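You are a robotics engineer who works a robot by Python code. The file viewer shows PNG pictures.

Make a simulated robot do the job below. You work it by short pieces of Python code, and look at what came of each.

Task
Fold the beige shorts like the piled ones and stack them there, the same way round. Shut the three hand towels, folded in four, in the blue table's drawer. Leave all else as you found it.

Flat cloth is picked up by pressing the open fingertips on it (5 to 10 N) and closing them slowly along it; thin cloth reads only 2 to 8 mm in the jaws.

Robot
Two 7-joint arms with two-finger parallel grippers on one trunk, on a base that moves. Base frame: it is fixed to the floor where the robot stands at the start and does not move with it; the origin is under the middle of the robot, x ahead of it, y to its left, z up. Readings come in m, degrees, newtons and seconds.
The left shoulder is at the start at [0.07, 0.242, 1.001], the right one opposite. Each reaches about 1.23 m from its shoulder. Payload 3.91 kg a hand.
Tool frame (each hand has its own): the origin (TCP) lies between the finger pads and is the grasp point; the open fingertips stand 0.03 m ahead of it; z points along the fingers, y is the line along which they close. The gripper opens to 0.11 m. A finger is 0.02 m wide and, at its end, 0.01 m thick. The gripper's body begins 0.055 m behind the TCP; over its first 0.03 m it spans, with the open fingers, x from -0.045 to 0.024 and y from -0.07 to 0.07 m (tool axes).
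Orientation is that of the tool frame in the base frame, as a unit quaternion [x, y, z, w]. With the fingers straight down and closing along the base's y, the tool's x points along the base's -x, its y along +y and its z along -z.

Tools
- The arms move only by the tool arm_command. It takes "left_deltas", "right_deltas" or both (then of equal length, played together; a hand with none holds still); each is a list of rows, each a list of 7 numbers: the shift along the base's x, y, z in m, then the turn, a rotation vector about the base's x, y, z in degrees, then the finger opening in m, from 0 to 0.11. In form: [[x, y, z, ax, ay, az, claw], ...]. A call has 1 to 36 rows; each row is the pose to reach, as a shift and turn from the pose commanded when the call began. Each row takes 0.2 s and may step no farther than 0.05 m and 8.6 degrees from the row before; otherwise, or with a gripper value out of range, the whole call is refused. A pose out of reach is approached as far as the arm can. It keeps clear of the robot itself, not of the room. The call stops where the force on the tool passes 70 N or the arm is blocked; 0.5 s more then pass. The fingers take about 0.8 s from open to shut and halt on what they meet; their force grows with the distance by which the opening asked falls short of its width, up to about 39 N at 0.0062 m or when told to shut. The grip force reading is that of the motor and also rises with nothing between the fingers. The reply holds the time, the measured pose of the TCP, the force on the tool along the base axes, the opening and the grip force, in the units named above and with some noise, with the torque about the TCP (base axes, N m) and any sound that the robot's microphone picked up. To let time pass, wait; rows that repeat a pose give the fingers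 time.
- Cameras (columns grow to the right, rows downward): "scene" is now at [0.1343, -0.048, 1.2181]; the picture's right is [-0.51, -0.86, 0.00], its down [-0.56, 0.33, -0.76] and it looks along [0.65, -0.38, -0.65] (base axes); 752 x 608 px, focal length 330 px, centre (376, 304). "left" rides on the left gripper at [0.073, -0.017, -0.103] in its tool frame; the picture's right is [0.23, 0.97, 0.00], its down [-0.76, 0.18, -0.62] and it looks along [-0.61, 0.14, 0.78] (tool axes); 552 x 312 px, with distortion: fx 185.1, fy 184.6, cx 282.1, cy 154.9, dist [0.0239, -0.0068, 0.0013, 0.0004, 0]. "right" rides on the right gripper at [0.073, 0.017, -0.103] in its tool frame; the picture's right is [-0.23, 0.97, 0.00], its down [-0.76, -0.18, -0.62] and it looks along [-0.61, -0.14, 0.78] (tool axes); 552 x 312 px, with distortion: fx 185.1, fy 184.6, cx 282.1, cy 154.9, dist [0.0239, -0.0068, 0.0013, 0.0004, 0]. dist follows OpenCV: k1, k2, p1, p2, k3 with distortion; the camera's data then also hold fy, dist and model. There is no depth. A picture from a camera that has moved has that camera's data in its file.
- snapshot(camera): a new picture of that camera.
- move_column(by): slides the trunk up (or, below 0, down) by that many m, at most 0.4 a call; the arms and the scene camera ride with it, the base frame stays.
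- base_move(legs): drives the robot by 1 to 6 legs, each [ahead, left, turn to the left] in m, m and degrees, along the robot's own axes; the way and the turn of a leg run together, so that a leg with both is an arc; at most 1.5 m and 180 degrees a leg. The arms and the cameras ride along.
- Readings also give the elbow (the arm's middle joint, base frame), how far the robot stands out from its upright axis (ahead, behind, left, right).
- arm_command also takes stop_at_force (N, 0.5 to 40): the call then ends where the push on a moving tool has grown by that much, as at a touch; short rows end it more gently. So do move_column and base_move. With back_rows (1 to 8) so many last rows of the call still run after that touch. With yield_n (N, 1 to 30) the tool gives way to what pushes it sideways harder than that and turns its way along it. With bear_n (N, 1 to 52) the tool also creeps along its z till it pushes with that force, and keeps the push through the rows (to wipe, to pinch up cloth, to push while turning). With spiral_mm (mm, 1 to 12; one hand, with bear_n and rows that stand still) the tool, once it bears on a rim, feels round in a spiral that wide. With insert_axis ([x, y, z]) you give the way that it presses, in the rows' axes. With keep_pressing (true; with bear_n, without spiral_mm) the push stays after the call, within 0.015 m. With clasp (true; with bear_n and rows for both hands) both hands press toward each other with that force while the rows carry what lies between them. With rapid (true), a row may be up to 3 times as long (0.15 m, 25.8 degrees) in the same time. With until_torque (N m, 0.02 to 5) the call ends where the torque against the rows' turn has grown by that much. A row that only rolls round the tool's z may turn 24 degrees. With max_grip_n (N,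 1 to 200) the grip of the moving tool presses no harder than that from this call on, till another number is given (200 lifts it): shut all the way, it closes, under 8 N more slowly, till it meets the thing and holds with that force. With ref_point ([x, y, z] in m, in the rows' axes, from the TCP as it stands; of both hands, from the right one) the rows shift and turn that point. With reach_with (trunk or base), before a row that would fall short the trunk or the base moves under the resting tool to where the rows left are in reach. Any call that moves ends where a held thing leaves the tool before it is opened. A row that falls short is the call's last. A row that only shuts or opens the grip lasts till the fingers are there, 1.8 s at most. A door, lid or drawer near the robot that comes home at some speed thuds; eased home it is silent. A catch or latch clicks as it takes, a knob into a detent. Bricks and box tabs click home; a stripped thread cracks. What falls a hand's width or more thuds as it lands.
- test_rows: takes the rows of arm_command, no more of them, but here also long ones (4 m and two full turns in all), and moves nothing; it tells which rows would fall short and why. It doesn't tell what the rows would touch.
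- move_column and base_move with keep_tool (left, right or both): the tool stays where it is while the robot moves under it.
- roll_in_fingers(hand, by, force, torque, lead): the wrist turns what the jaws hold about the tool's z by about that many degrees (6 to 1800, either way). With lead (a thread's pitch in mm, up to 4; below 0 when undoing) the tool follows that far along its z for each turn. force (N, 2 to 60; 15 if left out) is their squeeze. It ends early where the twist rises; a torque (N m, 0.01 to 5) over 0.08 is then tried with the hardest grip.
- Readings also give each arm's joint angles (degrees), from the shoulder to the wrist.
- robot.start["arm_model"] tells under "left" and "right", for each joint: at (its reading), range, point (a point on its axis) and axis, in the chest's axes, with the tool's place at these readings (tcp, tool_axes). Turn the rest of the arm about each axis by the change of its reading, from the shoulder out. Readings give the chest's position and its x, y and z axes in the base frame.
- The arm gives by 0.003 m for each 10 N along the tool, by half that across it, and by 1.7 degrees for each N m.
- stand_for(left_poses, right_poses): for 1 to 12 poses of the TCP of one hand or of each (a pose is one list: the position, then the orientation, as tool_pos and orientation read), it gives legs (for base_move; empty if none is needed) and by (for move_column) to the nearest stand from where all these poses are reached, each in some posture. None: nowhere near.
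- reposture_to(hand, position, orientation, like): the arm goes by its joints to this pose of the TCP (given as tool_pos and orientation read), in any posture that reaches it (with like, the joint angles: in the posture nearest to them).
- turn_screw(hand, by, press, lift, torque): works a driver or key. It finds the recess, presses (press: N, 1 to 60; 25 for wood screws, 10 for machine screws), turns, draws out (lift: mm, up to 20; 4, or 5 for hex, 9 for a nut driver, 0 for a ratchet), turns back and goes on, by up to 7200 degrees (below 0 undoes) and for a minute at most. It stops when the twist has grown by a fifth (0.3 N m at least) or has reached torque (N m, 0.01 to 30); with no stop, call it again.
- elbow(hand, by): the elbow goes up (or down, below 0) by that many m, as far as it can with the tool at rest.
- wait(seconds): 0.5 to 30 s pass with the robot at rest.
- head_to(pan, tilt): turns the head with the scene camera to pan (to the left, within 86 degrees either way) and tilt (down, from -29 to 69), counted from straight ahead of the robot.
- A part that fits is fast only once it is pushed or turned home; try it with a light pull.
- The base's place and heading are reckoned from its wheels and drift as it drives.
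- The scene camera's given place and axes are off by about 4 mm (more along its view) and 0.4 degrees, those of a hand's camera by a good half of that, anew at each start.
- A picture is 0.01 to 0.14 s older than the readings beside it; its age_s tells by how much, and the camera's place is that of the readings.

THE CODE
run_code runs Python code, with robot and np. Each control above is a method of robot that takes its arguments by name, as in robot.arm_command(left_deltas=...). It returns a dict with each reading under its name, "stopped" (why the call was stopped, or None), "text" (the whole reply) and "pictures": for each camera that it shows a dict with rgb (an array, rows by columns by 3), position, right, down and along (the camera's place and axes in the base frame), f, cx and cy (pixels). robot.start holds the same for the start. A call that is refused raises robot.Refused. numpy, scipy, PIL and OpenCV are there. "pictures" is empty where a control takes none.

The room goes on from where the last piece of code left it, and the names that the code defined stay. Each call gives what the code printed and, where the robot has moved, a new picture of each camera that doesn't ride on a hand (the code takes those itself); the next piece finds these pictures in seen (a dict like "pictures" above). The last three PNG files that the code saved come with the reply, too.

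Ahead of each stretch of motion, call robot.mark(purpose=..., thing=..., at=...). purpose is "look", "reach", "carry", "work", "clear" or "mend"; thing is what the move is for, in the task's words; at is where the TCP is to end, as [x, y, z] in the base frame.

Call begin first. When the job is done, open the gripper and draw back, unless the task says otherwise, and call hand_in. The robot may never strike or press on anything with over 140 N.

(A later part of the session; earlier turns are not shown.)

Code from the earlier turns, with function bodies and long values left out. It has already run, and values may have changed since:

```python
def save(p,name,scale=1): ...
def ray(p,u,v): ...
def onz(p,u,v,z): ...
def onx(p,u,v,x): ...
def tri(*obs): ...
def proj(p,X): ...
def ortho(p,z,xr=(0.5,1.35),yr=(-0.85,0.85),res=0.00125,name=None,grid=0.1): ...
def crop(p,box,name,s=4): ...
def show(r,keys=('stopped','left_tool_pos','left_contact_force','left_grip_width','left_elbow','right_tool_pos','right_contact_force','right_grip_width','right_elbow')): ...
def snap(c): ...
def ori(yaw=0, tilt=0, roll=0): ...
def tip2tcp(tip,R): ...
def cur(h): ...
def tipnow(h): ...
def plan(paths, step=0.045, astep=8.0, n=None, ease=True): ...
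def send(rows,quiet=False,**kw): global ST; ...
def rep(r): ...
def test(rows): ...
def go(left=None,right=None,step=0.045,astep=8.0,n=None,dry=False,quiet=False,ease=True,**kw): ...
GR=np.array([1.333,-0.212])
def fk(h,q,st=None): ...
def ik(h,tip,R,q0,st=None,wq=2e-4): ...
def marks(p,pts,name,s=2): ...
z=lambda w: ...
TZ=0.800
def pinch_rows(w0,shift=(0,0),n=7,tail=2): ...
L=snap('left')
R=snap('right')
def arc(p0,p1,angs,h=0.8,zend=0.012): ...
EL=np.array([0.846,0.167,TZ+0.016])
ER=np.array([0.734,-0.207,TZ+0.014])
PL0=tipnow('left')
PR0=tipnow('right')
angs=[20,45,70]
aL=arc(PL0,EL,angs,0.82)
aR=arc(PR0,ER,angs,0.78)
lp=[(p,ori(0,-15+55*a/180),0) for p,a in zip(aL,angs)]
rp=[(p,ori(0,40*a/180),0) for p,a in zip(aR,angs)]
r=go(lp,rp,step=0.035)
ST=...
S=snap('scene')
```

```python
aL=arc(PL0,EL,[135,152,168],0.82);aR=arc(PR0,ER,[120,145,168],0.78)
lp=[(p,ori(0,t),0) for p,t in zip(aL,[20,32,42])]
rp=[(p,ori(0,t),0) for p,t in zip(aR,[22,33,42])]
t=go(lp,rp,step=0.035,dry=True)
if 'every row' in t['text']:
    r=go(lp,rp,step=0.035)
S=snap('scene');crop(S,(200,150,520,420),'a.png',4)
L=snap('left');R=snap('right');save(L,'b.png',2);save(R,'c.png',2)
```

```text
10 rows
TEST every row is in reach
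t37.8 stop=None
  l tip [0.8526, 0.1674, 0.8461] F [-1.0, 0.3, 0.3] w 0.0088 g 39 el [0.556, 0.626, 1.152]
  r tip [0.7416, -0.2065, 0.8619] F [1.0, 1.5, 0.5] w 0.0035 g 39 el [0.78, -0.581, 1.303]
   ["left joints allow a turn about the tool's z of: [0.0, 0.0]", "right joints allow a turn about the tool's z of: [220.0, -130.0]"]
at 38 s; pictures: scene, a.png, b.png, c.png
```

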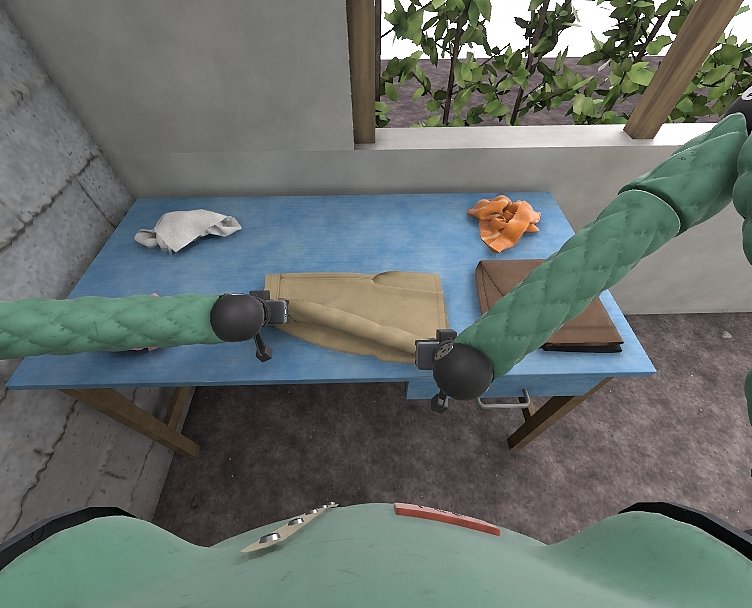

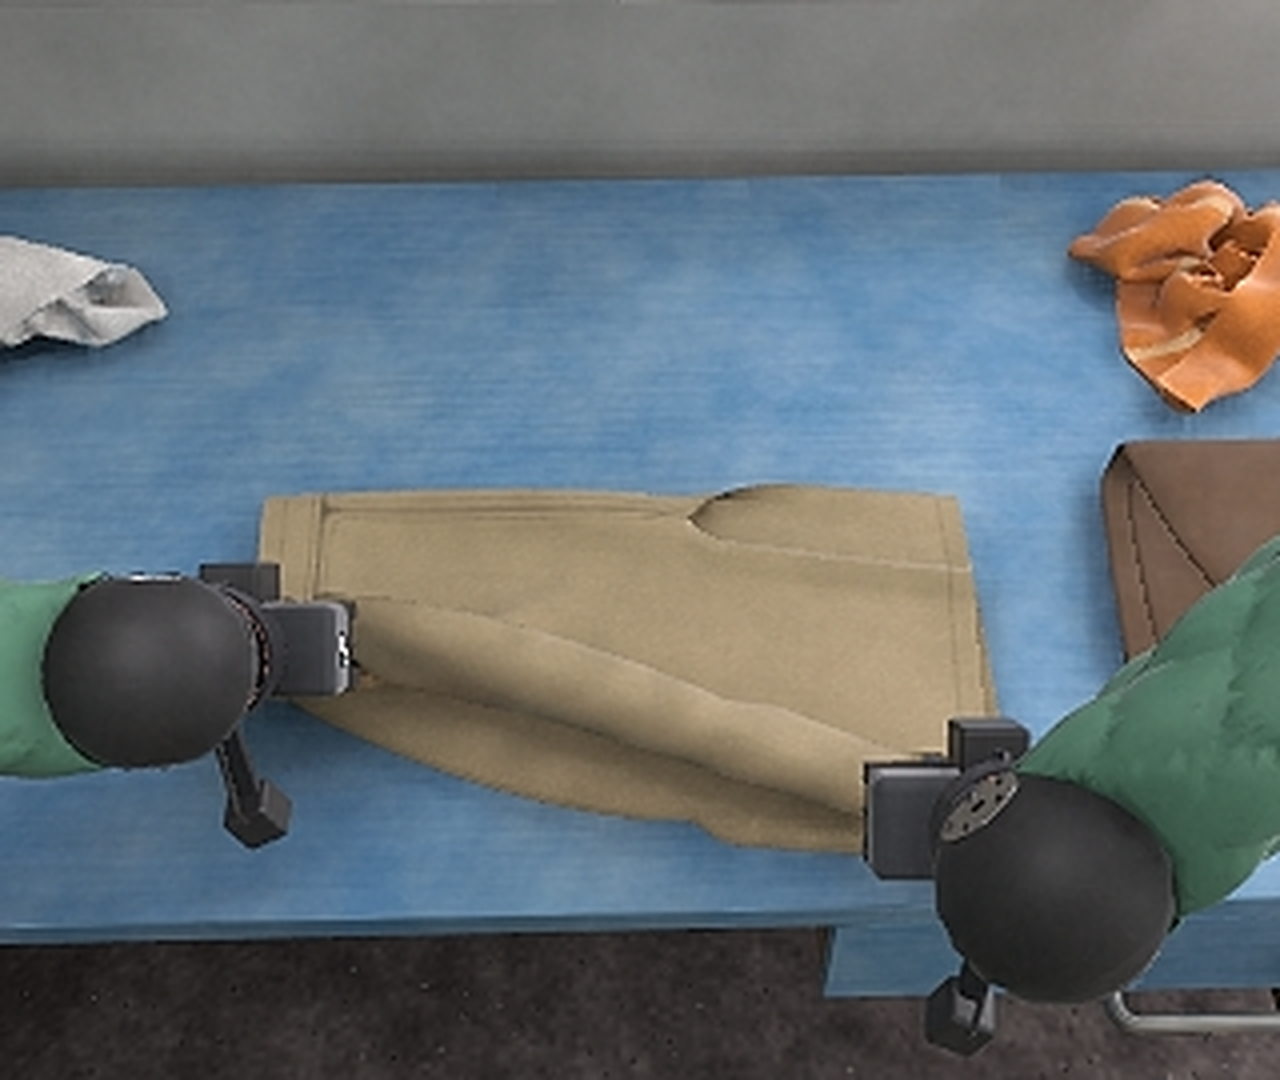

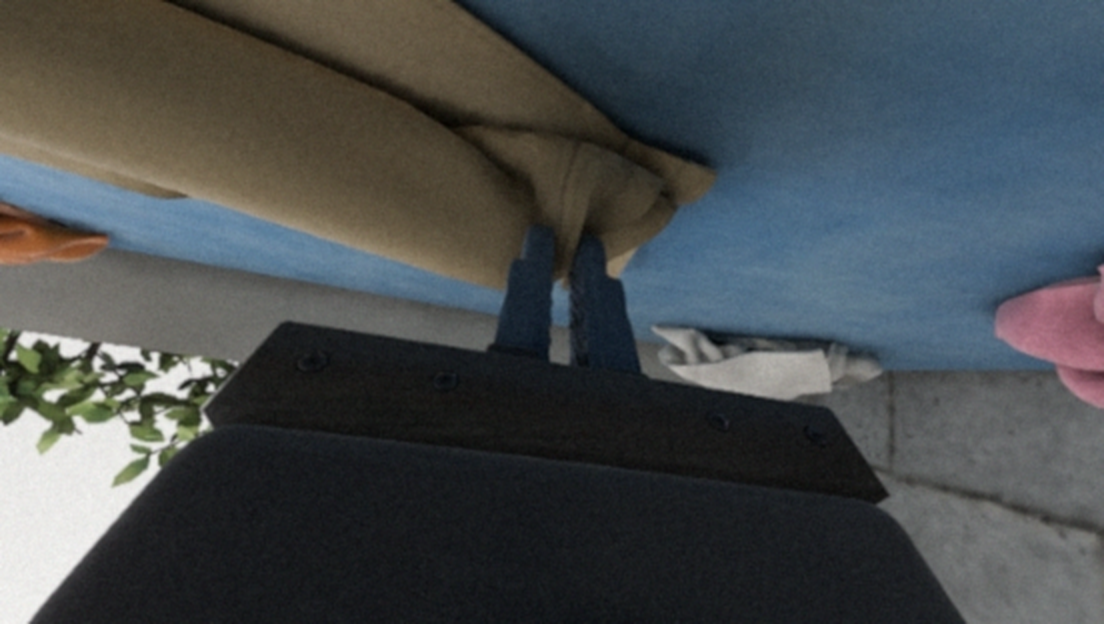

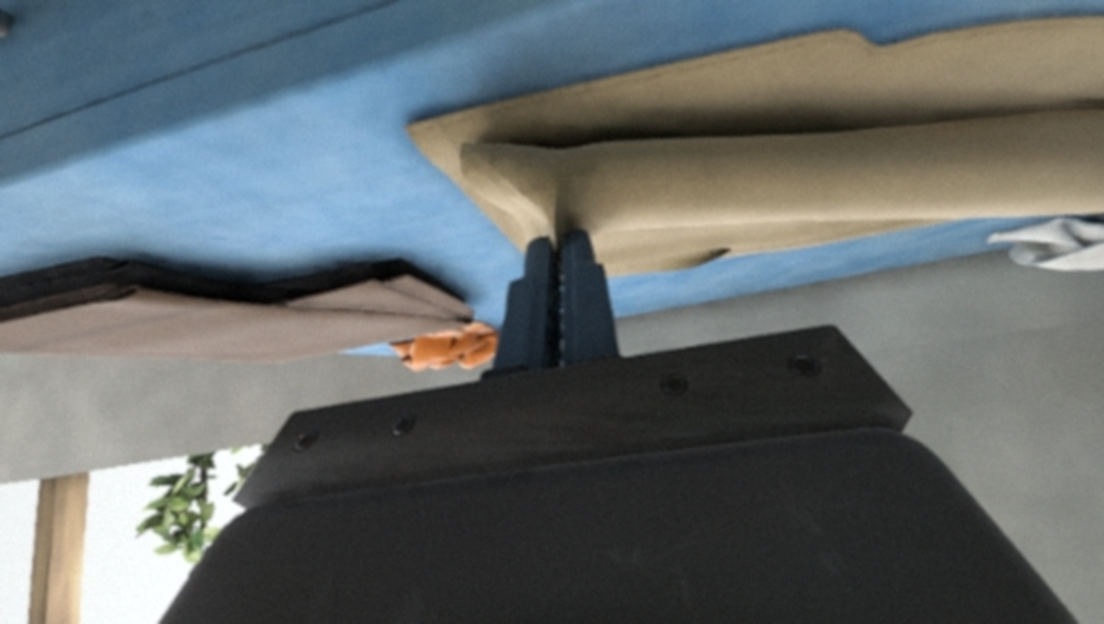

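```python
ortho(S,0.805,xr=(0.66,1.12),yr=(-0.72,0.3),res=0.0007,name='a.png',grid=0.05)
print(ST['left_joint angles'],ST['right_joint angles'])
for tl in (70,90,105):
    go(left=[([0.885,0.168,0.905],ori(0,tl),0)],right=[([0.80,-0.206,0.93],ori(0,tl),0)],dry=True)
```

```text
[64.2, 62.2, -98.9, 134.0, -164.5, 70.9, -91.0] [96.2, 31.3, -141.0, 143.9, -164.1, 85.5, -47.3]
4 rows
TEST left hand would fall short: row 1, 2, 3, 4 (row 1: joint 5 at its end (1 is at the shoulder); short by 0.012 m and 8.0 degrees; another posture of the arm reaches the last pose; with reach_with the robot looks for a place from which the rows are in reach)
right hand would fall short: row 1, 2, 3, 4 (row 1: joint 3, 4, 5 at its end (1 is at the shoulder); short by 0.008 m and 4.0 degrees; another posture of the arm reaches the last pose; with reach_with the robot looks for a place from which the rows are in reach)
7 rows
TEST left hand would fall short: row 1, 2, 3, 4, 5, 6, 7 (row 1: joint 5 at its end (1 is at the shoulder); short by 0.004 m and 7.0 degrees; another posture of the arm reaches the last pose; with reach_with the robot looks for a place from which the rows are in reach)
right hand would fall short: row 1, 2, 3, 4, 5, 6, 7 (row 1: joint 3, 4, 5 at its end (1 is at the shoulder); short by 0.003 m and 3.0 degrees; another posture of the arm reaches the last pose; with reach_with the robot looks for a place from which the rows are in reach)
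9 rows
TEST left hand would fall short: row 1, 2, 3, 4, 5, 6, 7, 8, 9 (row 1: joint 5 at its end (1 is at the shoulder); short by 0.002 m and 7.0 degrees; another posture of the arm reaches the last pose; with reach_with the robot looks for a place from which the rows are in reach)
right hand would fall short: row 1, 2, 3, 4, 5, 6, 7, 8, 9 (row 1: joint 3, 4, 5 at its end (1 is at the shoulder); short by 0.002 m and 3.0 degrees; another posture of the arm reaches the last pose; with reach_with the robot looks for a place from which the rows are in reach)
at 38 s; pictures: scene, a.png
```

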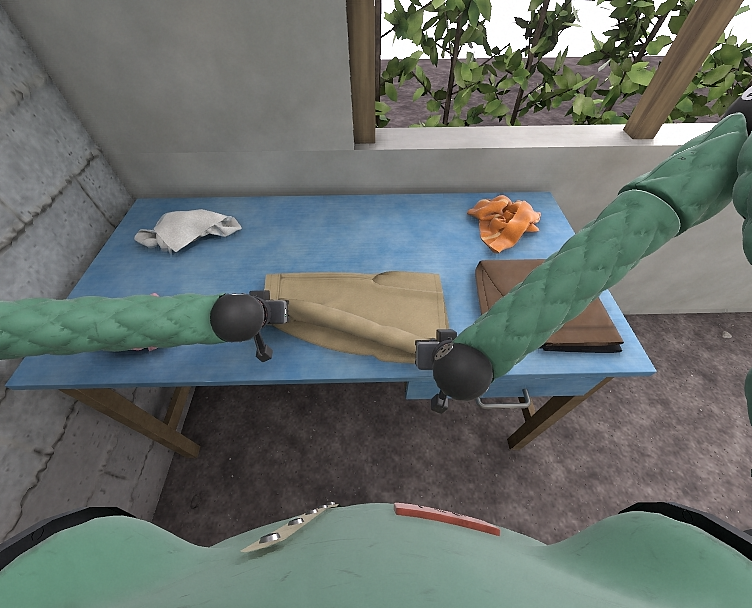

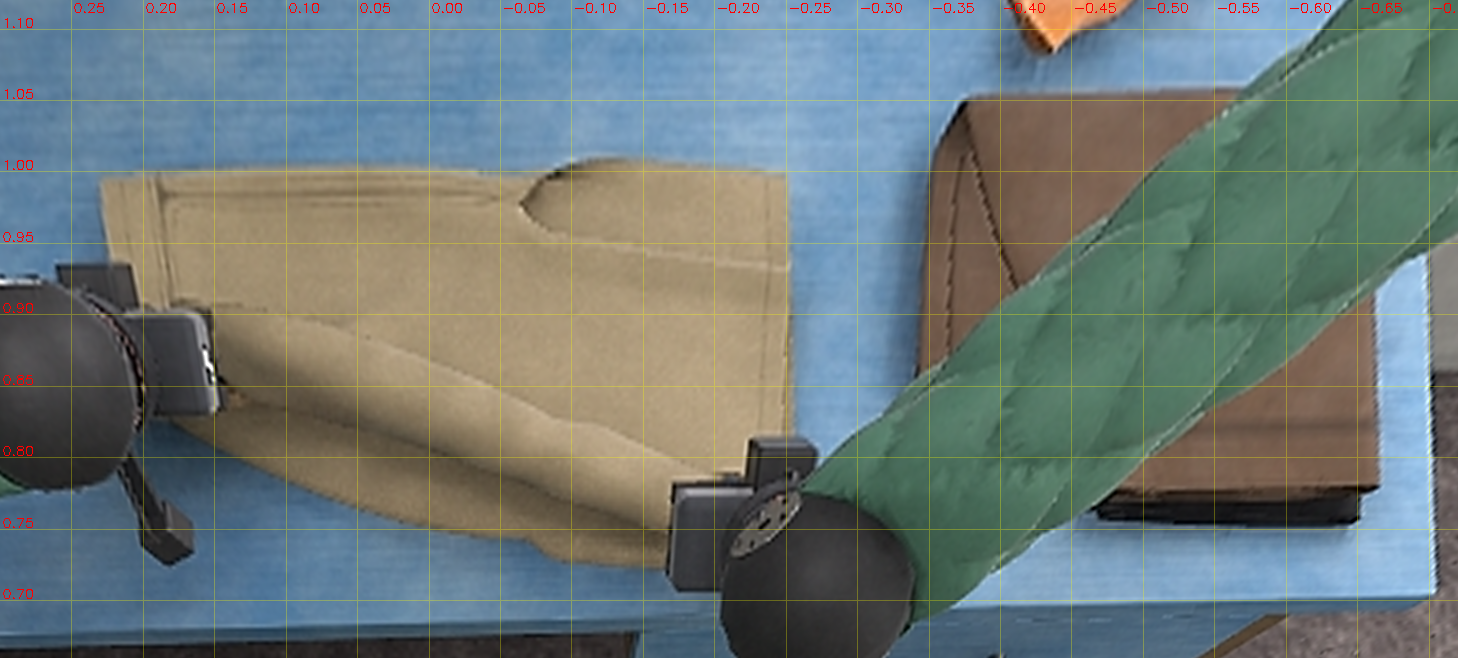

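```python
def lin(a,b,n): return [np.array(a)+(np.array(b)-np.array(a))*(i+1)/n for i in range(n)]
aL=[[0.925,0.170,TZ+0.118],[0.995,0.172,TZ+0.188],[1.045,0.173,TZ+0.165]]
aR=[[0.868,-0.202,TZ+0.188],[0.995,-0.199,TZ+0.305],[1.05,-0.198,TZ+0.278]]
lp=[(p,ori(0,t),0) for p,t in zip(aL,[40,40,40])]
rp=[(p,ori(0,t),0) for p,t in zip(aR,[40,40,40])]
t=go(lp,rp,step=0.035,dry=True)
if 'every row' in t['text']:
    robot.mark(purpose='mend',thing='beige shorts',at=[0.78,-0.207,0.85])
    r=go(lp,rp,step=0.035)
    S=snap('scene');crop(S,(200,100,520,420),'a.png',4)
    L=snap('left');R=snap('right');save(L,'b.png',2);save(R,'c.png',2)
```

```text
12 rows
TEST every row is in reach
t41.9 stop=None
  l tip [1.0464, 0.1726, 0.9622] F [-0.2, 1.6, 0.1] w 0.0087 g 39 el [0.629, 0.591, 1.209]
  r tip [1.0528, -0.198, 1.075] F [0.4, 0.1, -0.5] w 0.0035 g 39 el [0.724, -0.635, 1.423]
   ["left joints allow a turn about the tool's z of: [90.0, -330.0]", "right joints allow a turn about the tool's z of: [310.0, -100.0]"]
at 43 s; pictures: scene, a.png, b.png, c.png
```

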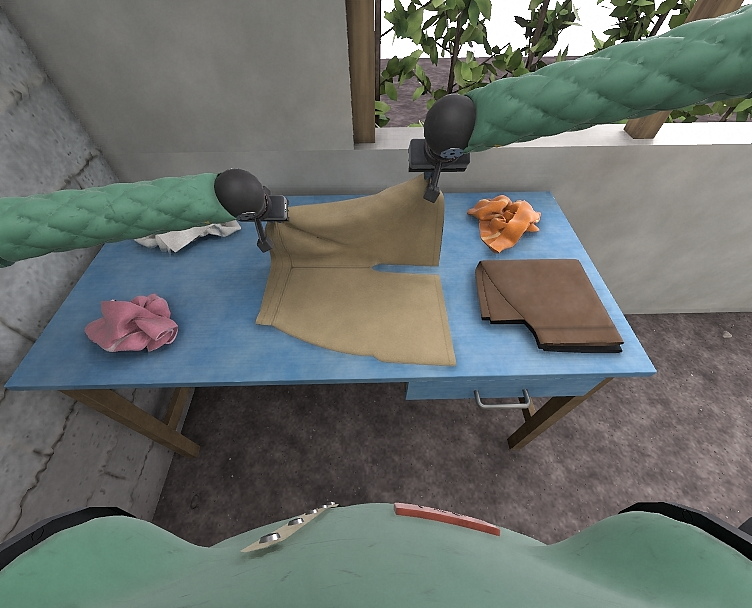

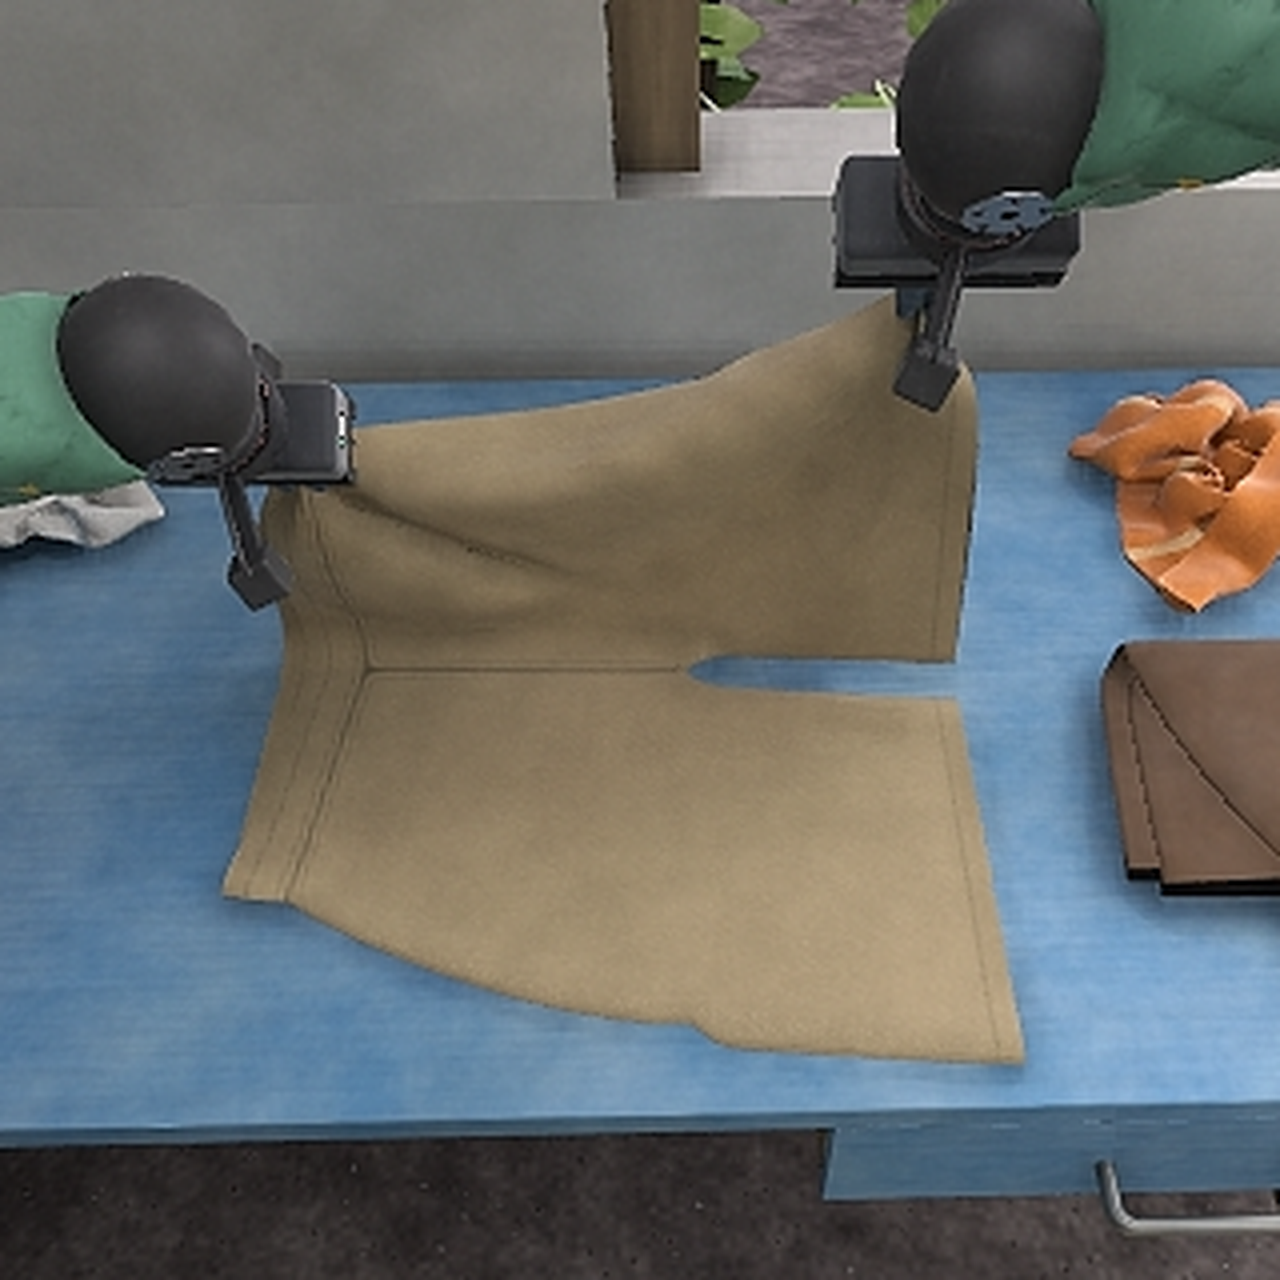

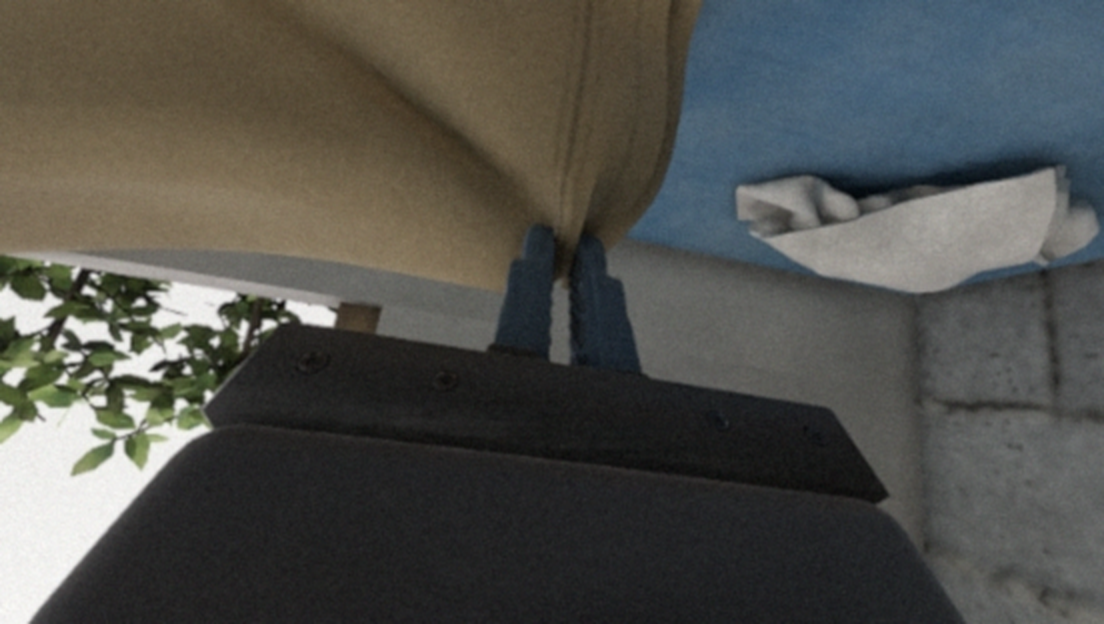

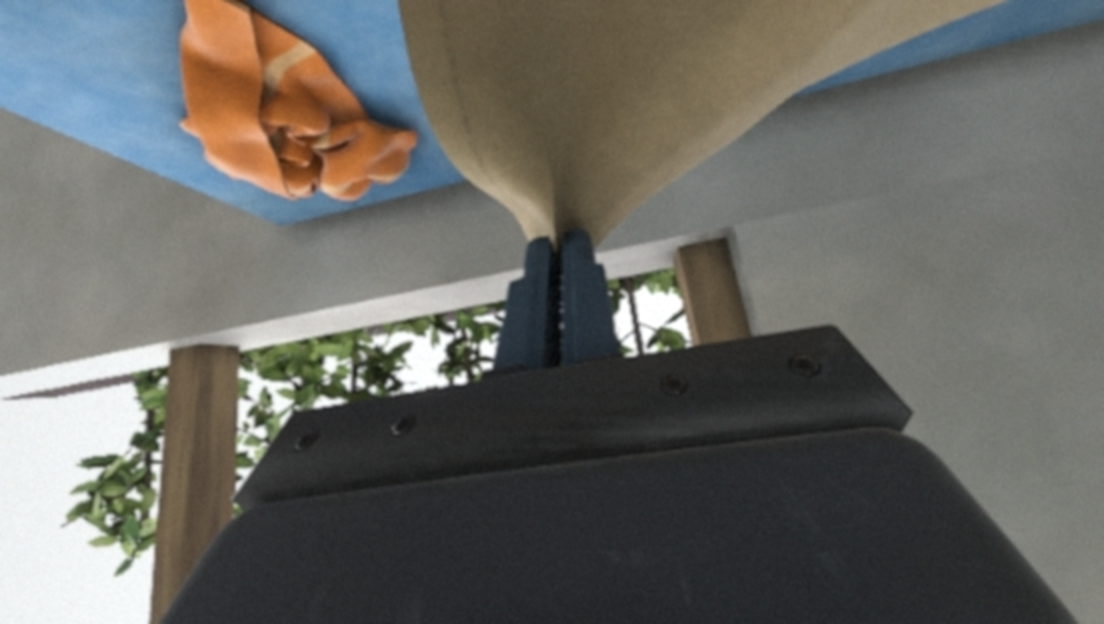

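```python
robot.mark(purpose='work',thing='beige shorts',at=[0.76,-0.207,0.845])
aL=[[1.012,0.172,TZ+0.152],[0.955,0.170,TZ+0.095],[0.895,0.168,TZ+0.040]]
aR=[[1.015,-0.199,TZ+0.255],[0.915,-0.202,TZ+0.150],[0.805,-0.206,TZ+0.048]]
lp=[(p,ori(0,t),0) for p,t in zip(aL,[40,42,43])]
rp=[(p,ori(0,t),0) for p,t in zip(aR,[40,42,43])]
t=go(lp,rp,step=0.03,dry=True)
if 'every row' in t['text']:
    r=go(lp,rp,step=0.03)
    S=snap('scene');ortho(S,0.807,xr=(0.66,1.12),yr=(-0.42,0.3),res=0.0006,name='a.png',grid=0.05)
    L=snap('left');R=snap('right');save(L,'b.png',2);save(R,'c.png',2)
```

```text
12 rows
TEST every row is in reach
t46.1 stop=None
  l tip [0.8931, 0.1685, 0.841] F [0.1, 1.5, 0.2] w 0.0087 g 39 el [0.573, 0.617, 1.155]
  r tip [0.8036, -0.2067, 0.8491] F [0.8, 0.3, -0.3] w 0.0035 g 39 el [0.758, -0.62, 1.276]
   ["left joints allow a turn about the tool's z of: [90.0, -280.0]", "right joints allow a turn about the tool's z of: [230.0, -130.0]"]
at 46 s; pictures: scene, a.png, b.png, c.png
```

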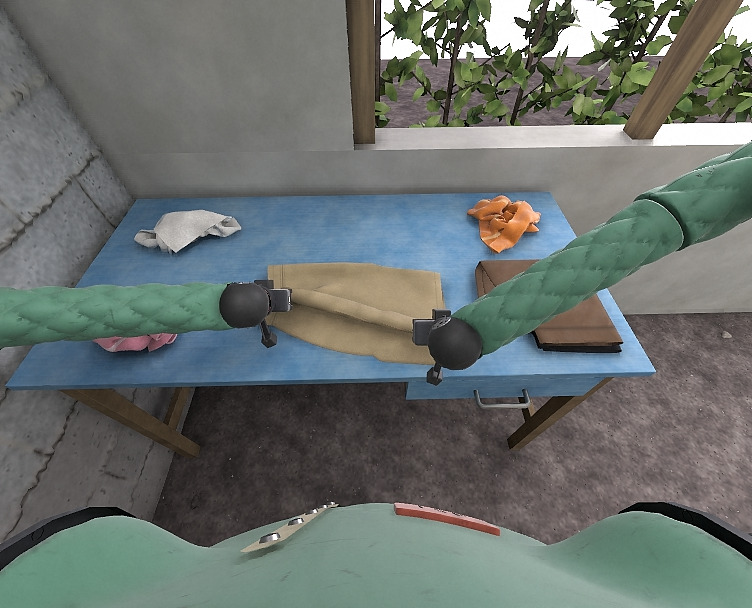

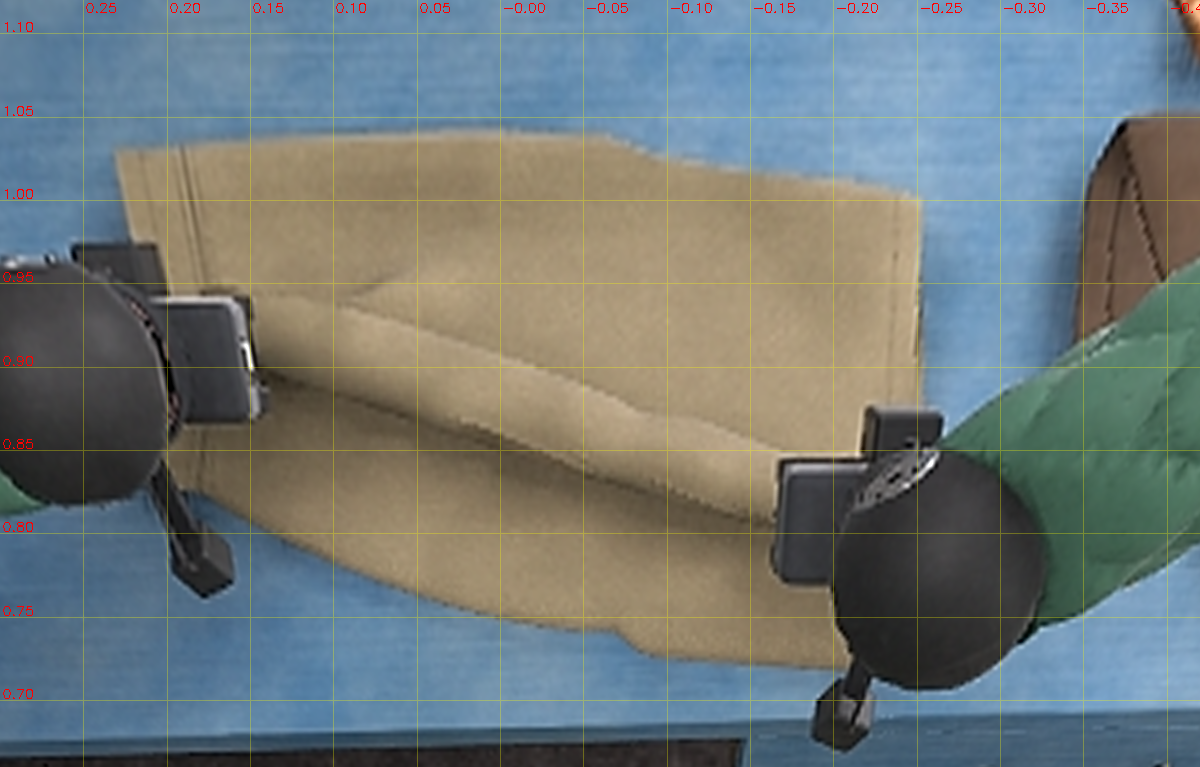

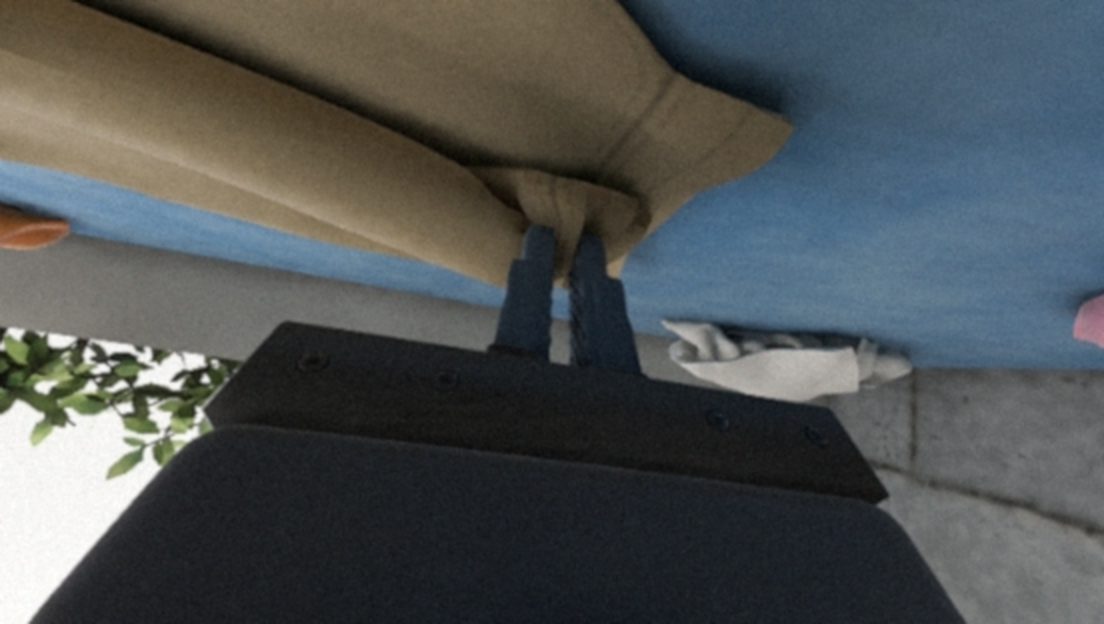

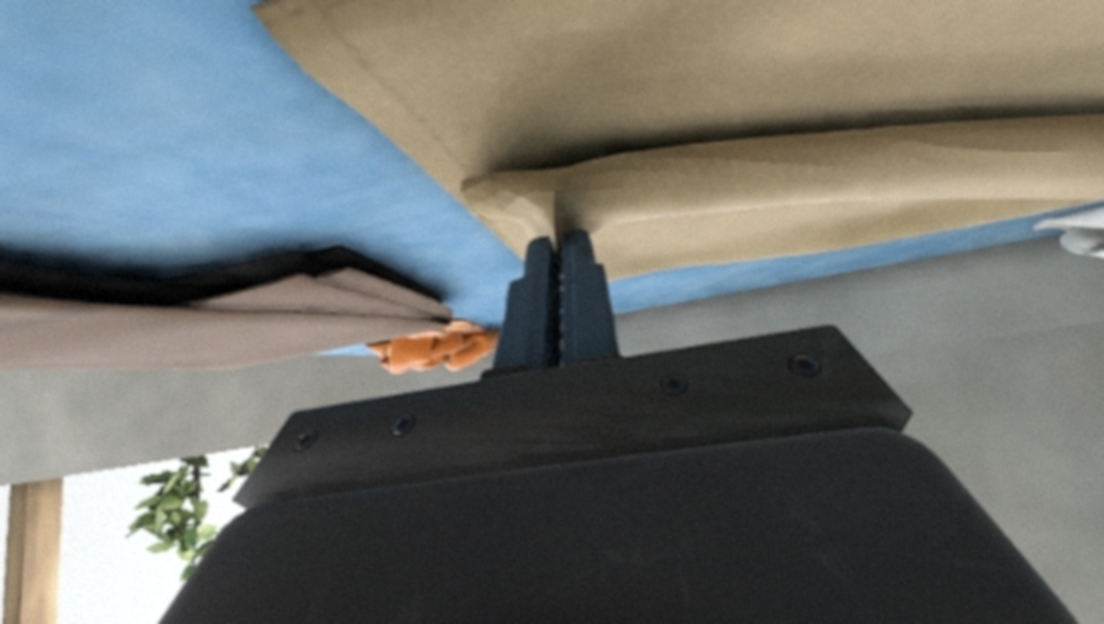

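```python
lp=[([0.858,0.168,TZ+0.024],ori(0,43),0)]
rp=[([0.755,-0.207,TZ+0.022],ori(0,43),0)]
lp2=[([0.852,0.176,TZ+0.026],ori(0,43),0.03),([0.835,0.18,TZ+0.04],ori(0,40),0.04),([0.83,0.2,TZ+0.10],ori(0,25),0.045)]
rp2=[([0.749,-0.215,TZ+0.024],ori(0,42),0.03),([0.732,-0.218,TZ+0.04],ori(0,38),0.04),([0.74,-0.23,TZ+0.10],ori(0,22),0.045)]
t=go(lp+lp2,rp+rp2,step=0.02,dry=True)
if 'every row' in t['text']:
    r=go(lp,rp,step=0.02)
    robot.mark(purpose='clear',thing='beige shorts',at=[0.74,-0.23,0.93])
    r=go(lp2[:1],rp2[:1],n=3,quiet=True)
    r=go(lp2[1:],rp2[1:],step=0.025)
    S=snap('scene');ortho(S,0.807,xr=(0.66,1.12),yr=(-0.42,0.3),res=0.0006,name='a.png',grid=0.05)
    L=snap('left');R=snap('right');save(L,'b.png',2);save(R,'c.png',2)
```

```text
8 rows
TEST left hand would fall short: row 1, 2, 3, 4 (row 1: joint 5 at its end (1 is at the shoulder); short by 0.009 m and 1.0 degrees; another posture of the arm reaches the last pose; with reach_with the robot looks for a place from which the rows are in reach)
right hand would fall short: row 2, 3 (row 2: joint 3, 5 at its end (1 is at the shoulder); short by 0.011 m and 1.0 degrees; another posture of the arm reaches the last pose; with reach_with the robot looks for a place from which the rows are in reach)
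at 46 s; pictures: scene
```

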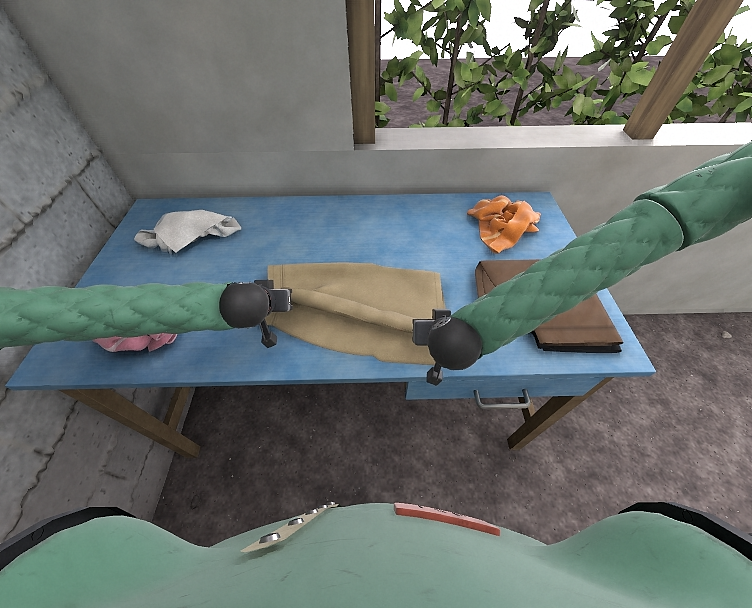

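```python
lp=[([0.858,0.168,TZ+0.024],ori(0,39),0)]
rp=[([0.755,-0.207,TZ+0.022],ori(0,39),0)]
lp2=[([0.852,0.176,TZ+0.026],ori(0,38),0.03),([0.835,0.18,TZ+0.04],ori(0,35),0.04),([0.83,0.2,TZ+0.10],ori(0,20),0.045)]
rp2=[([0.749,-0.215,TZ+0.024],ori(0,38),0.03),([0.732,-0.218,TZ+0.04],ori(0,33),0.04),([0.74,-0.23,TZ+0.10],ori(0,18),0.045)]
t=go(lp+lp2,rp+rp2,step=0.02,dry=True)
if 'every row' in t['text']:
    r=go(lp,rp,step=0.02)
    robot.mark(purpose='clear',thing='beige shorts',at=[0.74,-0.23,0.93])
    r=go(lp2[:1],rp2[:1],n=3,quiet=True)
    r=go(lp2[1:],rp2[1:],step=0.025)
    S=snap('scene');ortho(S,0.807,xr=(0.66,1.12),yr=(-0.42,0.3),res=0.0006,name='a.png',grid=0.05)
    L=snap('left');R=snap('right');save(L,'b.png',2);save(R,'c.png',2)
```

```text
8 rows
TEST every row is in reach
t47.5 stop=None
  l tip [0.8578, 0.1676, 0.8244] F [-0.1, 1.5, 0.5] w 0.0088 g 39 el [0.565, 0.62, 1.151]
  r tip [0.7549, -0.2063, 0.8226] F [1.9, 1.1, 0.7] w 0.0035 g 39 el [0.779, -0.585, 1.279]
   ["left joints allow a turn about the tool's z of: [100.0, -290.0]", "right joints allow a turn about the tool's z of: [220.0, -130.0]"]
t50.0 stop=None
  l tip [0.8303, 0.1992, 0.8994] F [-0.4, 1.1, 0.1] w 0.0453 g 0 el [0.545, 0.644, 1.214]
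  r tip [0.7402, -0.2304, 0.8998] F [0.0, -0.2, 0.0] w 0.0455 g 0 el [0.701, -0.6901, 1.313]
   ["left joints allow a turn about the tool's z of: [70.0, -290.0]", "right joints allow a turn about the tool's z of: [290.0, -110.0]"]
at 50 s; pictures: scene, a.png, b.png, c.png
```

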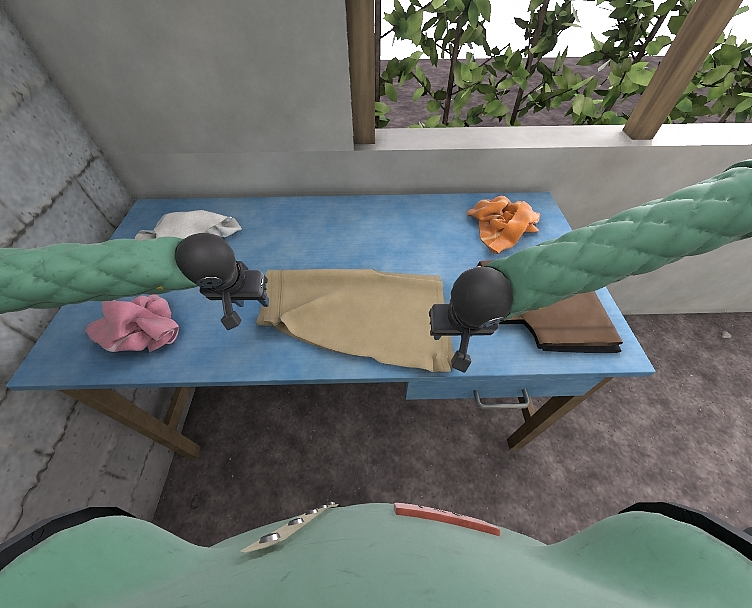

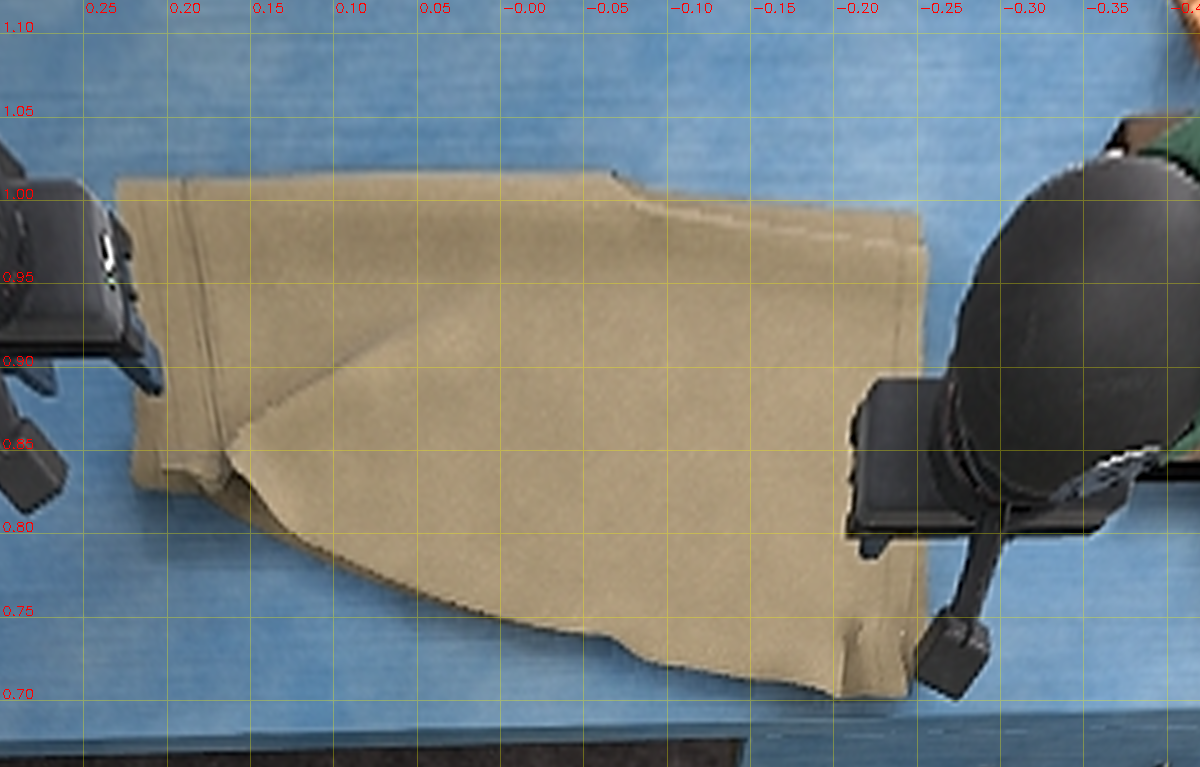

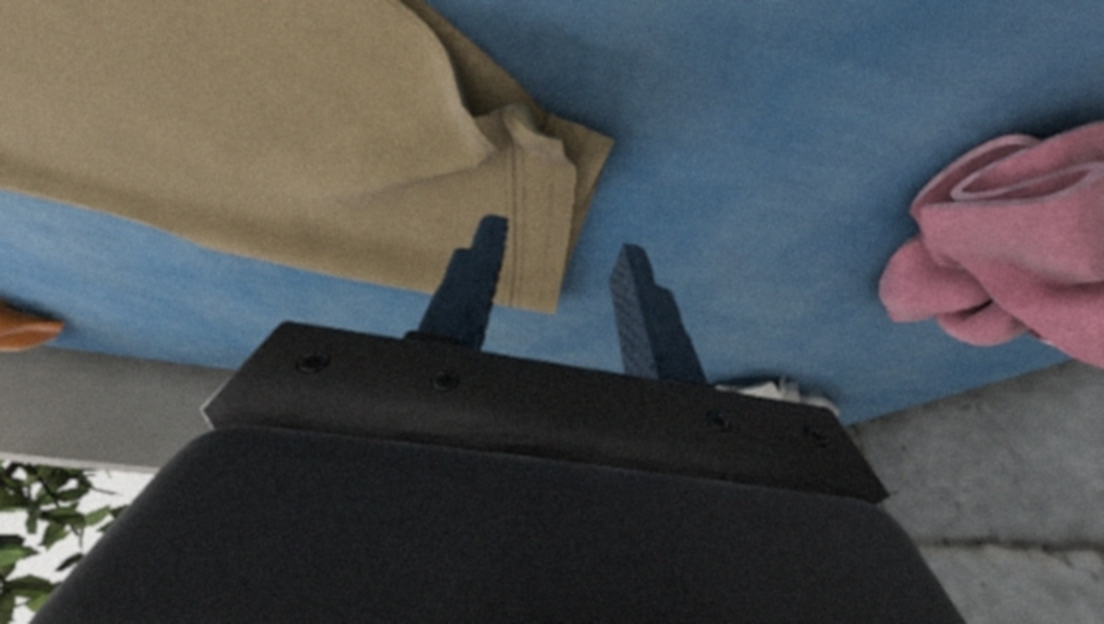

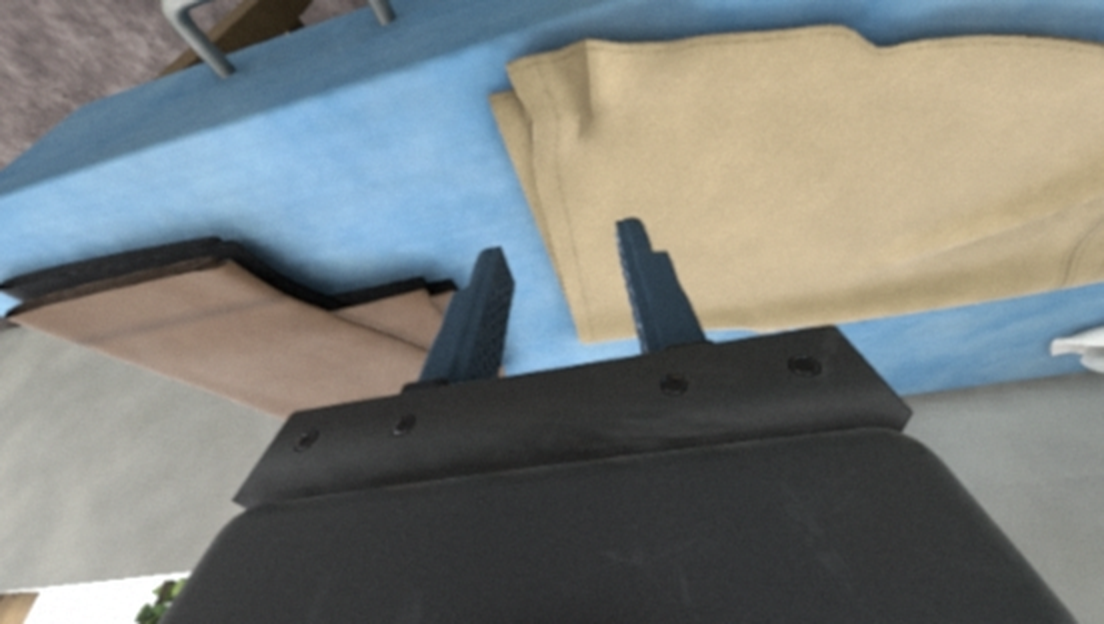

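```python
print(ST['left_joint angles'],ST['right_joint angles'])
def flip(q):
    q=np.array(q,float);q[4]+=180 if q[4]<0 else -180;q[5]*=-1;q[6]+=180 if q[6]<0 else -180;return q
qL=ik('left',[0.85,0.195,0.87],ori(0,8),flip(ST['left_joint angles']));print(qL)
qR=ik('right',[0.995,0.2,0.87],ori(180,8),np.array([80,10,-90,70,80,-80,-100.]));print(qR)
qR2=ik('right',[1.0,0.05,0.92],ori(180,8),np.array([80,20,-90,80,80,-80,-100.]));print(qR2)
import copy
def shifted(dx=0,dy=0,dz=0):
    s=dict(ST);s['chest position']=list(np.array(ST['chest position'])+[dx,dy,dz]);return s
for dy,dz in [(0,0),(-0.35,0),(-0.35,0.15)]:
    st=shifted(0,dy,dz);print(dy,dz)
    for x,z,rl in [(0.82,1.33,0),(1.035,1.1,10),(0.80,0.86,35)]:
        print('  ',ik('left',[x,-0.48,z],ori(-90,8,rl),qL[0],st),ik('right',[x,-0.62,z],ori(90,8,-rl),qR[0],st))
```

```text
[75.3, 66.2, -97.2, 133.9, -128.7, 73.4, -105.5] [97.5, 46.3, -125.3, 142.4, -130.4, 71.5, -74.6]
(array([ 75.,  61., -97., 125.,  65., -75.,  68.]), 0.0, array([0.59, 0.62, 1.2 ]))
(array([  76.,   -2.,  -92.,   67.,   85.,  -86., -110.]), 0.0, array([ 0.83, -0.26,  1.15]))
(array([  79.,   14.,  -91.,   84.,   88.,  -88., -110.]), 0.0, array([ 0.83, -0.41,  1.18]))
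0 0
   (array([101., -12., -72.,  80.,  98., -99.,   4.]), 0.0, array([0.82, 0.03, 1.4 ])) (array([ 100.,   81.,  -71.,  109.,  109., -112.,  -56.]), 0.0, array([ 0.42, -0.85,  1.32]))
   (array([ 90., -12., -87.,  62.,  81., -83., -15.]), 0.0, array([0.83, 0.02, 1.29])) (array([ 84.,  70., -80.,  94.,  92., -83., -66.]), 0.0, array([ 0.53, -0.81,  1.27]))
   (array([  83.,  -15., -112.,   94.,   46.,  -81.,   33.]), 0.0, array([ 0.81, -0.  ,  1.2 ])) (array([  75.,   95., -108.,  125.,   46.,  -31.,  -36.]), 0.001, array([ 0.29, -0.86,  1.28]))
-0.35 0
   (array([  99.,   25.,  -70.,  113.,  108., -101.,    2.]), 0.0, array([0.8 , 0.02, 1.37])) (array([108.,  55., -80., 121., 116., -98., -19.]), 0.0, array([ 0.63, -1.09,  1.4 ]))
   (array([ 91.,  25., -87.,  97.,  84., -82., -17.]), 0.0, array([0.81, 0.01, 1.29])) (array([ 83.,  48., -77., 105.,  83., -86., -33.]), 0.0, array([ 0.69, -1.04,  1.24]))
   (array([  84.,   22., -117.,  129.,   31.,  -81.,   33.]), 0.0, array([ 0.81, -0.01,  1.21])) (array([ 34.,  59., -65., 138.,  22., -76., -12.]), 0.0, array([ 0.49, -1.11,  1.04]))
-0.35 0.15
   (array([ 92.,  28., -79., 119.,  97., -92.,   2.]), 0.0, array([0.8 , 0.04, 1.46])) (array([ 94.,  58., -81., 128., 103., -91., -19.]), 0.0, array([ 0.63, -1.1 ,  1.47]))
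   (array([ 84.,  24., -95.,  96.,  76., -73., -16.]), 0.0, array([0.81, 0.01, 1.38])) (array([ 71.,  47., -78., 104.,  74., -78., -34.]), 0.0, array([ 0.68, -1.04,  1.32]))
   (array([  74.,   20., -124.,  117.,   19.,  -75.,   35.]), 0.0, array([ 0.8 , -0.03,  1.27])) (array([ 15.,  52., -57., 126.,   9., -66., -18.]), 0.001, array([ 0.42, -1.07,  1.09]))
at 50 s; pictures: none, as the robot has not moved
```

```python
def repost(h,tip,R,q0):
    global ST
    q=ik(h,tip,R,np.array(q0,float))
    ST=robot.reposture_to(hand=h,position=tip2tcp(tip,R).round(4).tolist(),orientation=R.as_quat().round(5).tolist(),like=q[0].tolist());rep(ST);print(ST[h+'_joint angles'])
robot.mark(purpose='reach',thing='beige shorts',at=[0.86,0.195,0.84])
repost('left',[0.853,0.195,0.875],ori(0,8),qL[0])
robot.mark(purpose='reach',thing='beige shorts',at=[0.99,0.2,0.84])
repost('right',[1.0,0.10,0.895],ori(180,8),qR2[0])
S=snap('scene');L=snap('left');R=snap('right')
ortho(L,0.807,xr=(0.78,1.06),yr=(0.05,0.3),res=0.0003,name='a.png',grid=0.02)
ortho(R,0.807,xr=(0.78,1.06),yr=(0.05,0.3),res=0.0003,name='b.png',grid=0.02)
```

```text
t55.8 stop=None
  l tip [0.8534, 0.1953, 0.8749] F [-0.1, 0.6, 0.4] w 0.0453 g 0 el [0.577, 0.624, 1.198]
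  r tip [0.7399, -0.2304, 0.8998] F [0.1, 0.1, 0.3] w 0.0455 g 0 el [0.701, -0.69, 1.312]
[73.8, 62.0, -94.1, 125.6, 65.2, -76.2, 67.1]
t62.4 stop=None
  l tip [0.8535, 0.1956, 0.8748] F [-0.3, 0.2, 0.1] w 0.0453 g 0 el [0.579, 0.624, 1.201]
  r tip [0.9997, 0.1006, 0.895] F [-0.4, -0.1, 0.2] w 0.0455 g 0 el [0.832, -0.366, 1.163]
[77.3, 8.8, -89.8, 80.4, 85.1, -88.4, -108.2]
at 62 s; pictures: scene, a.png, b.png
```

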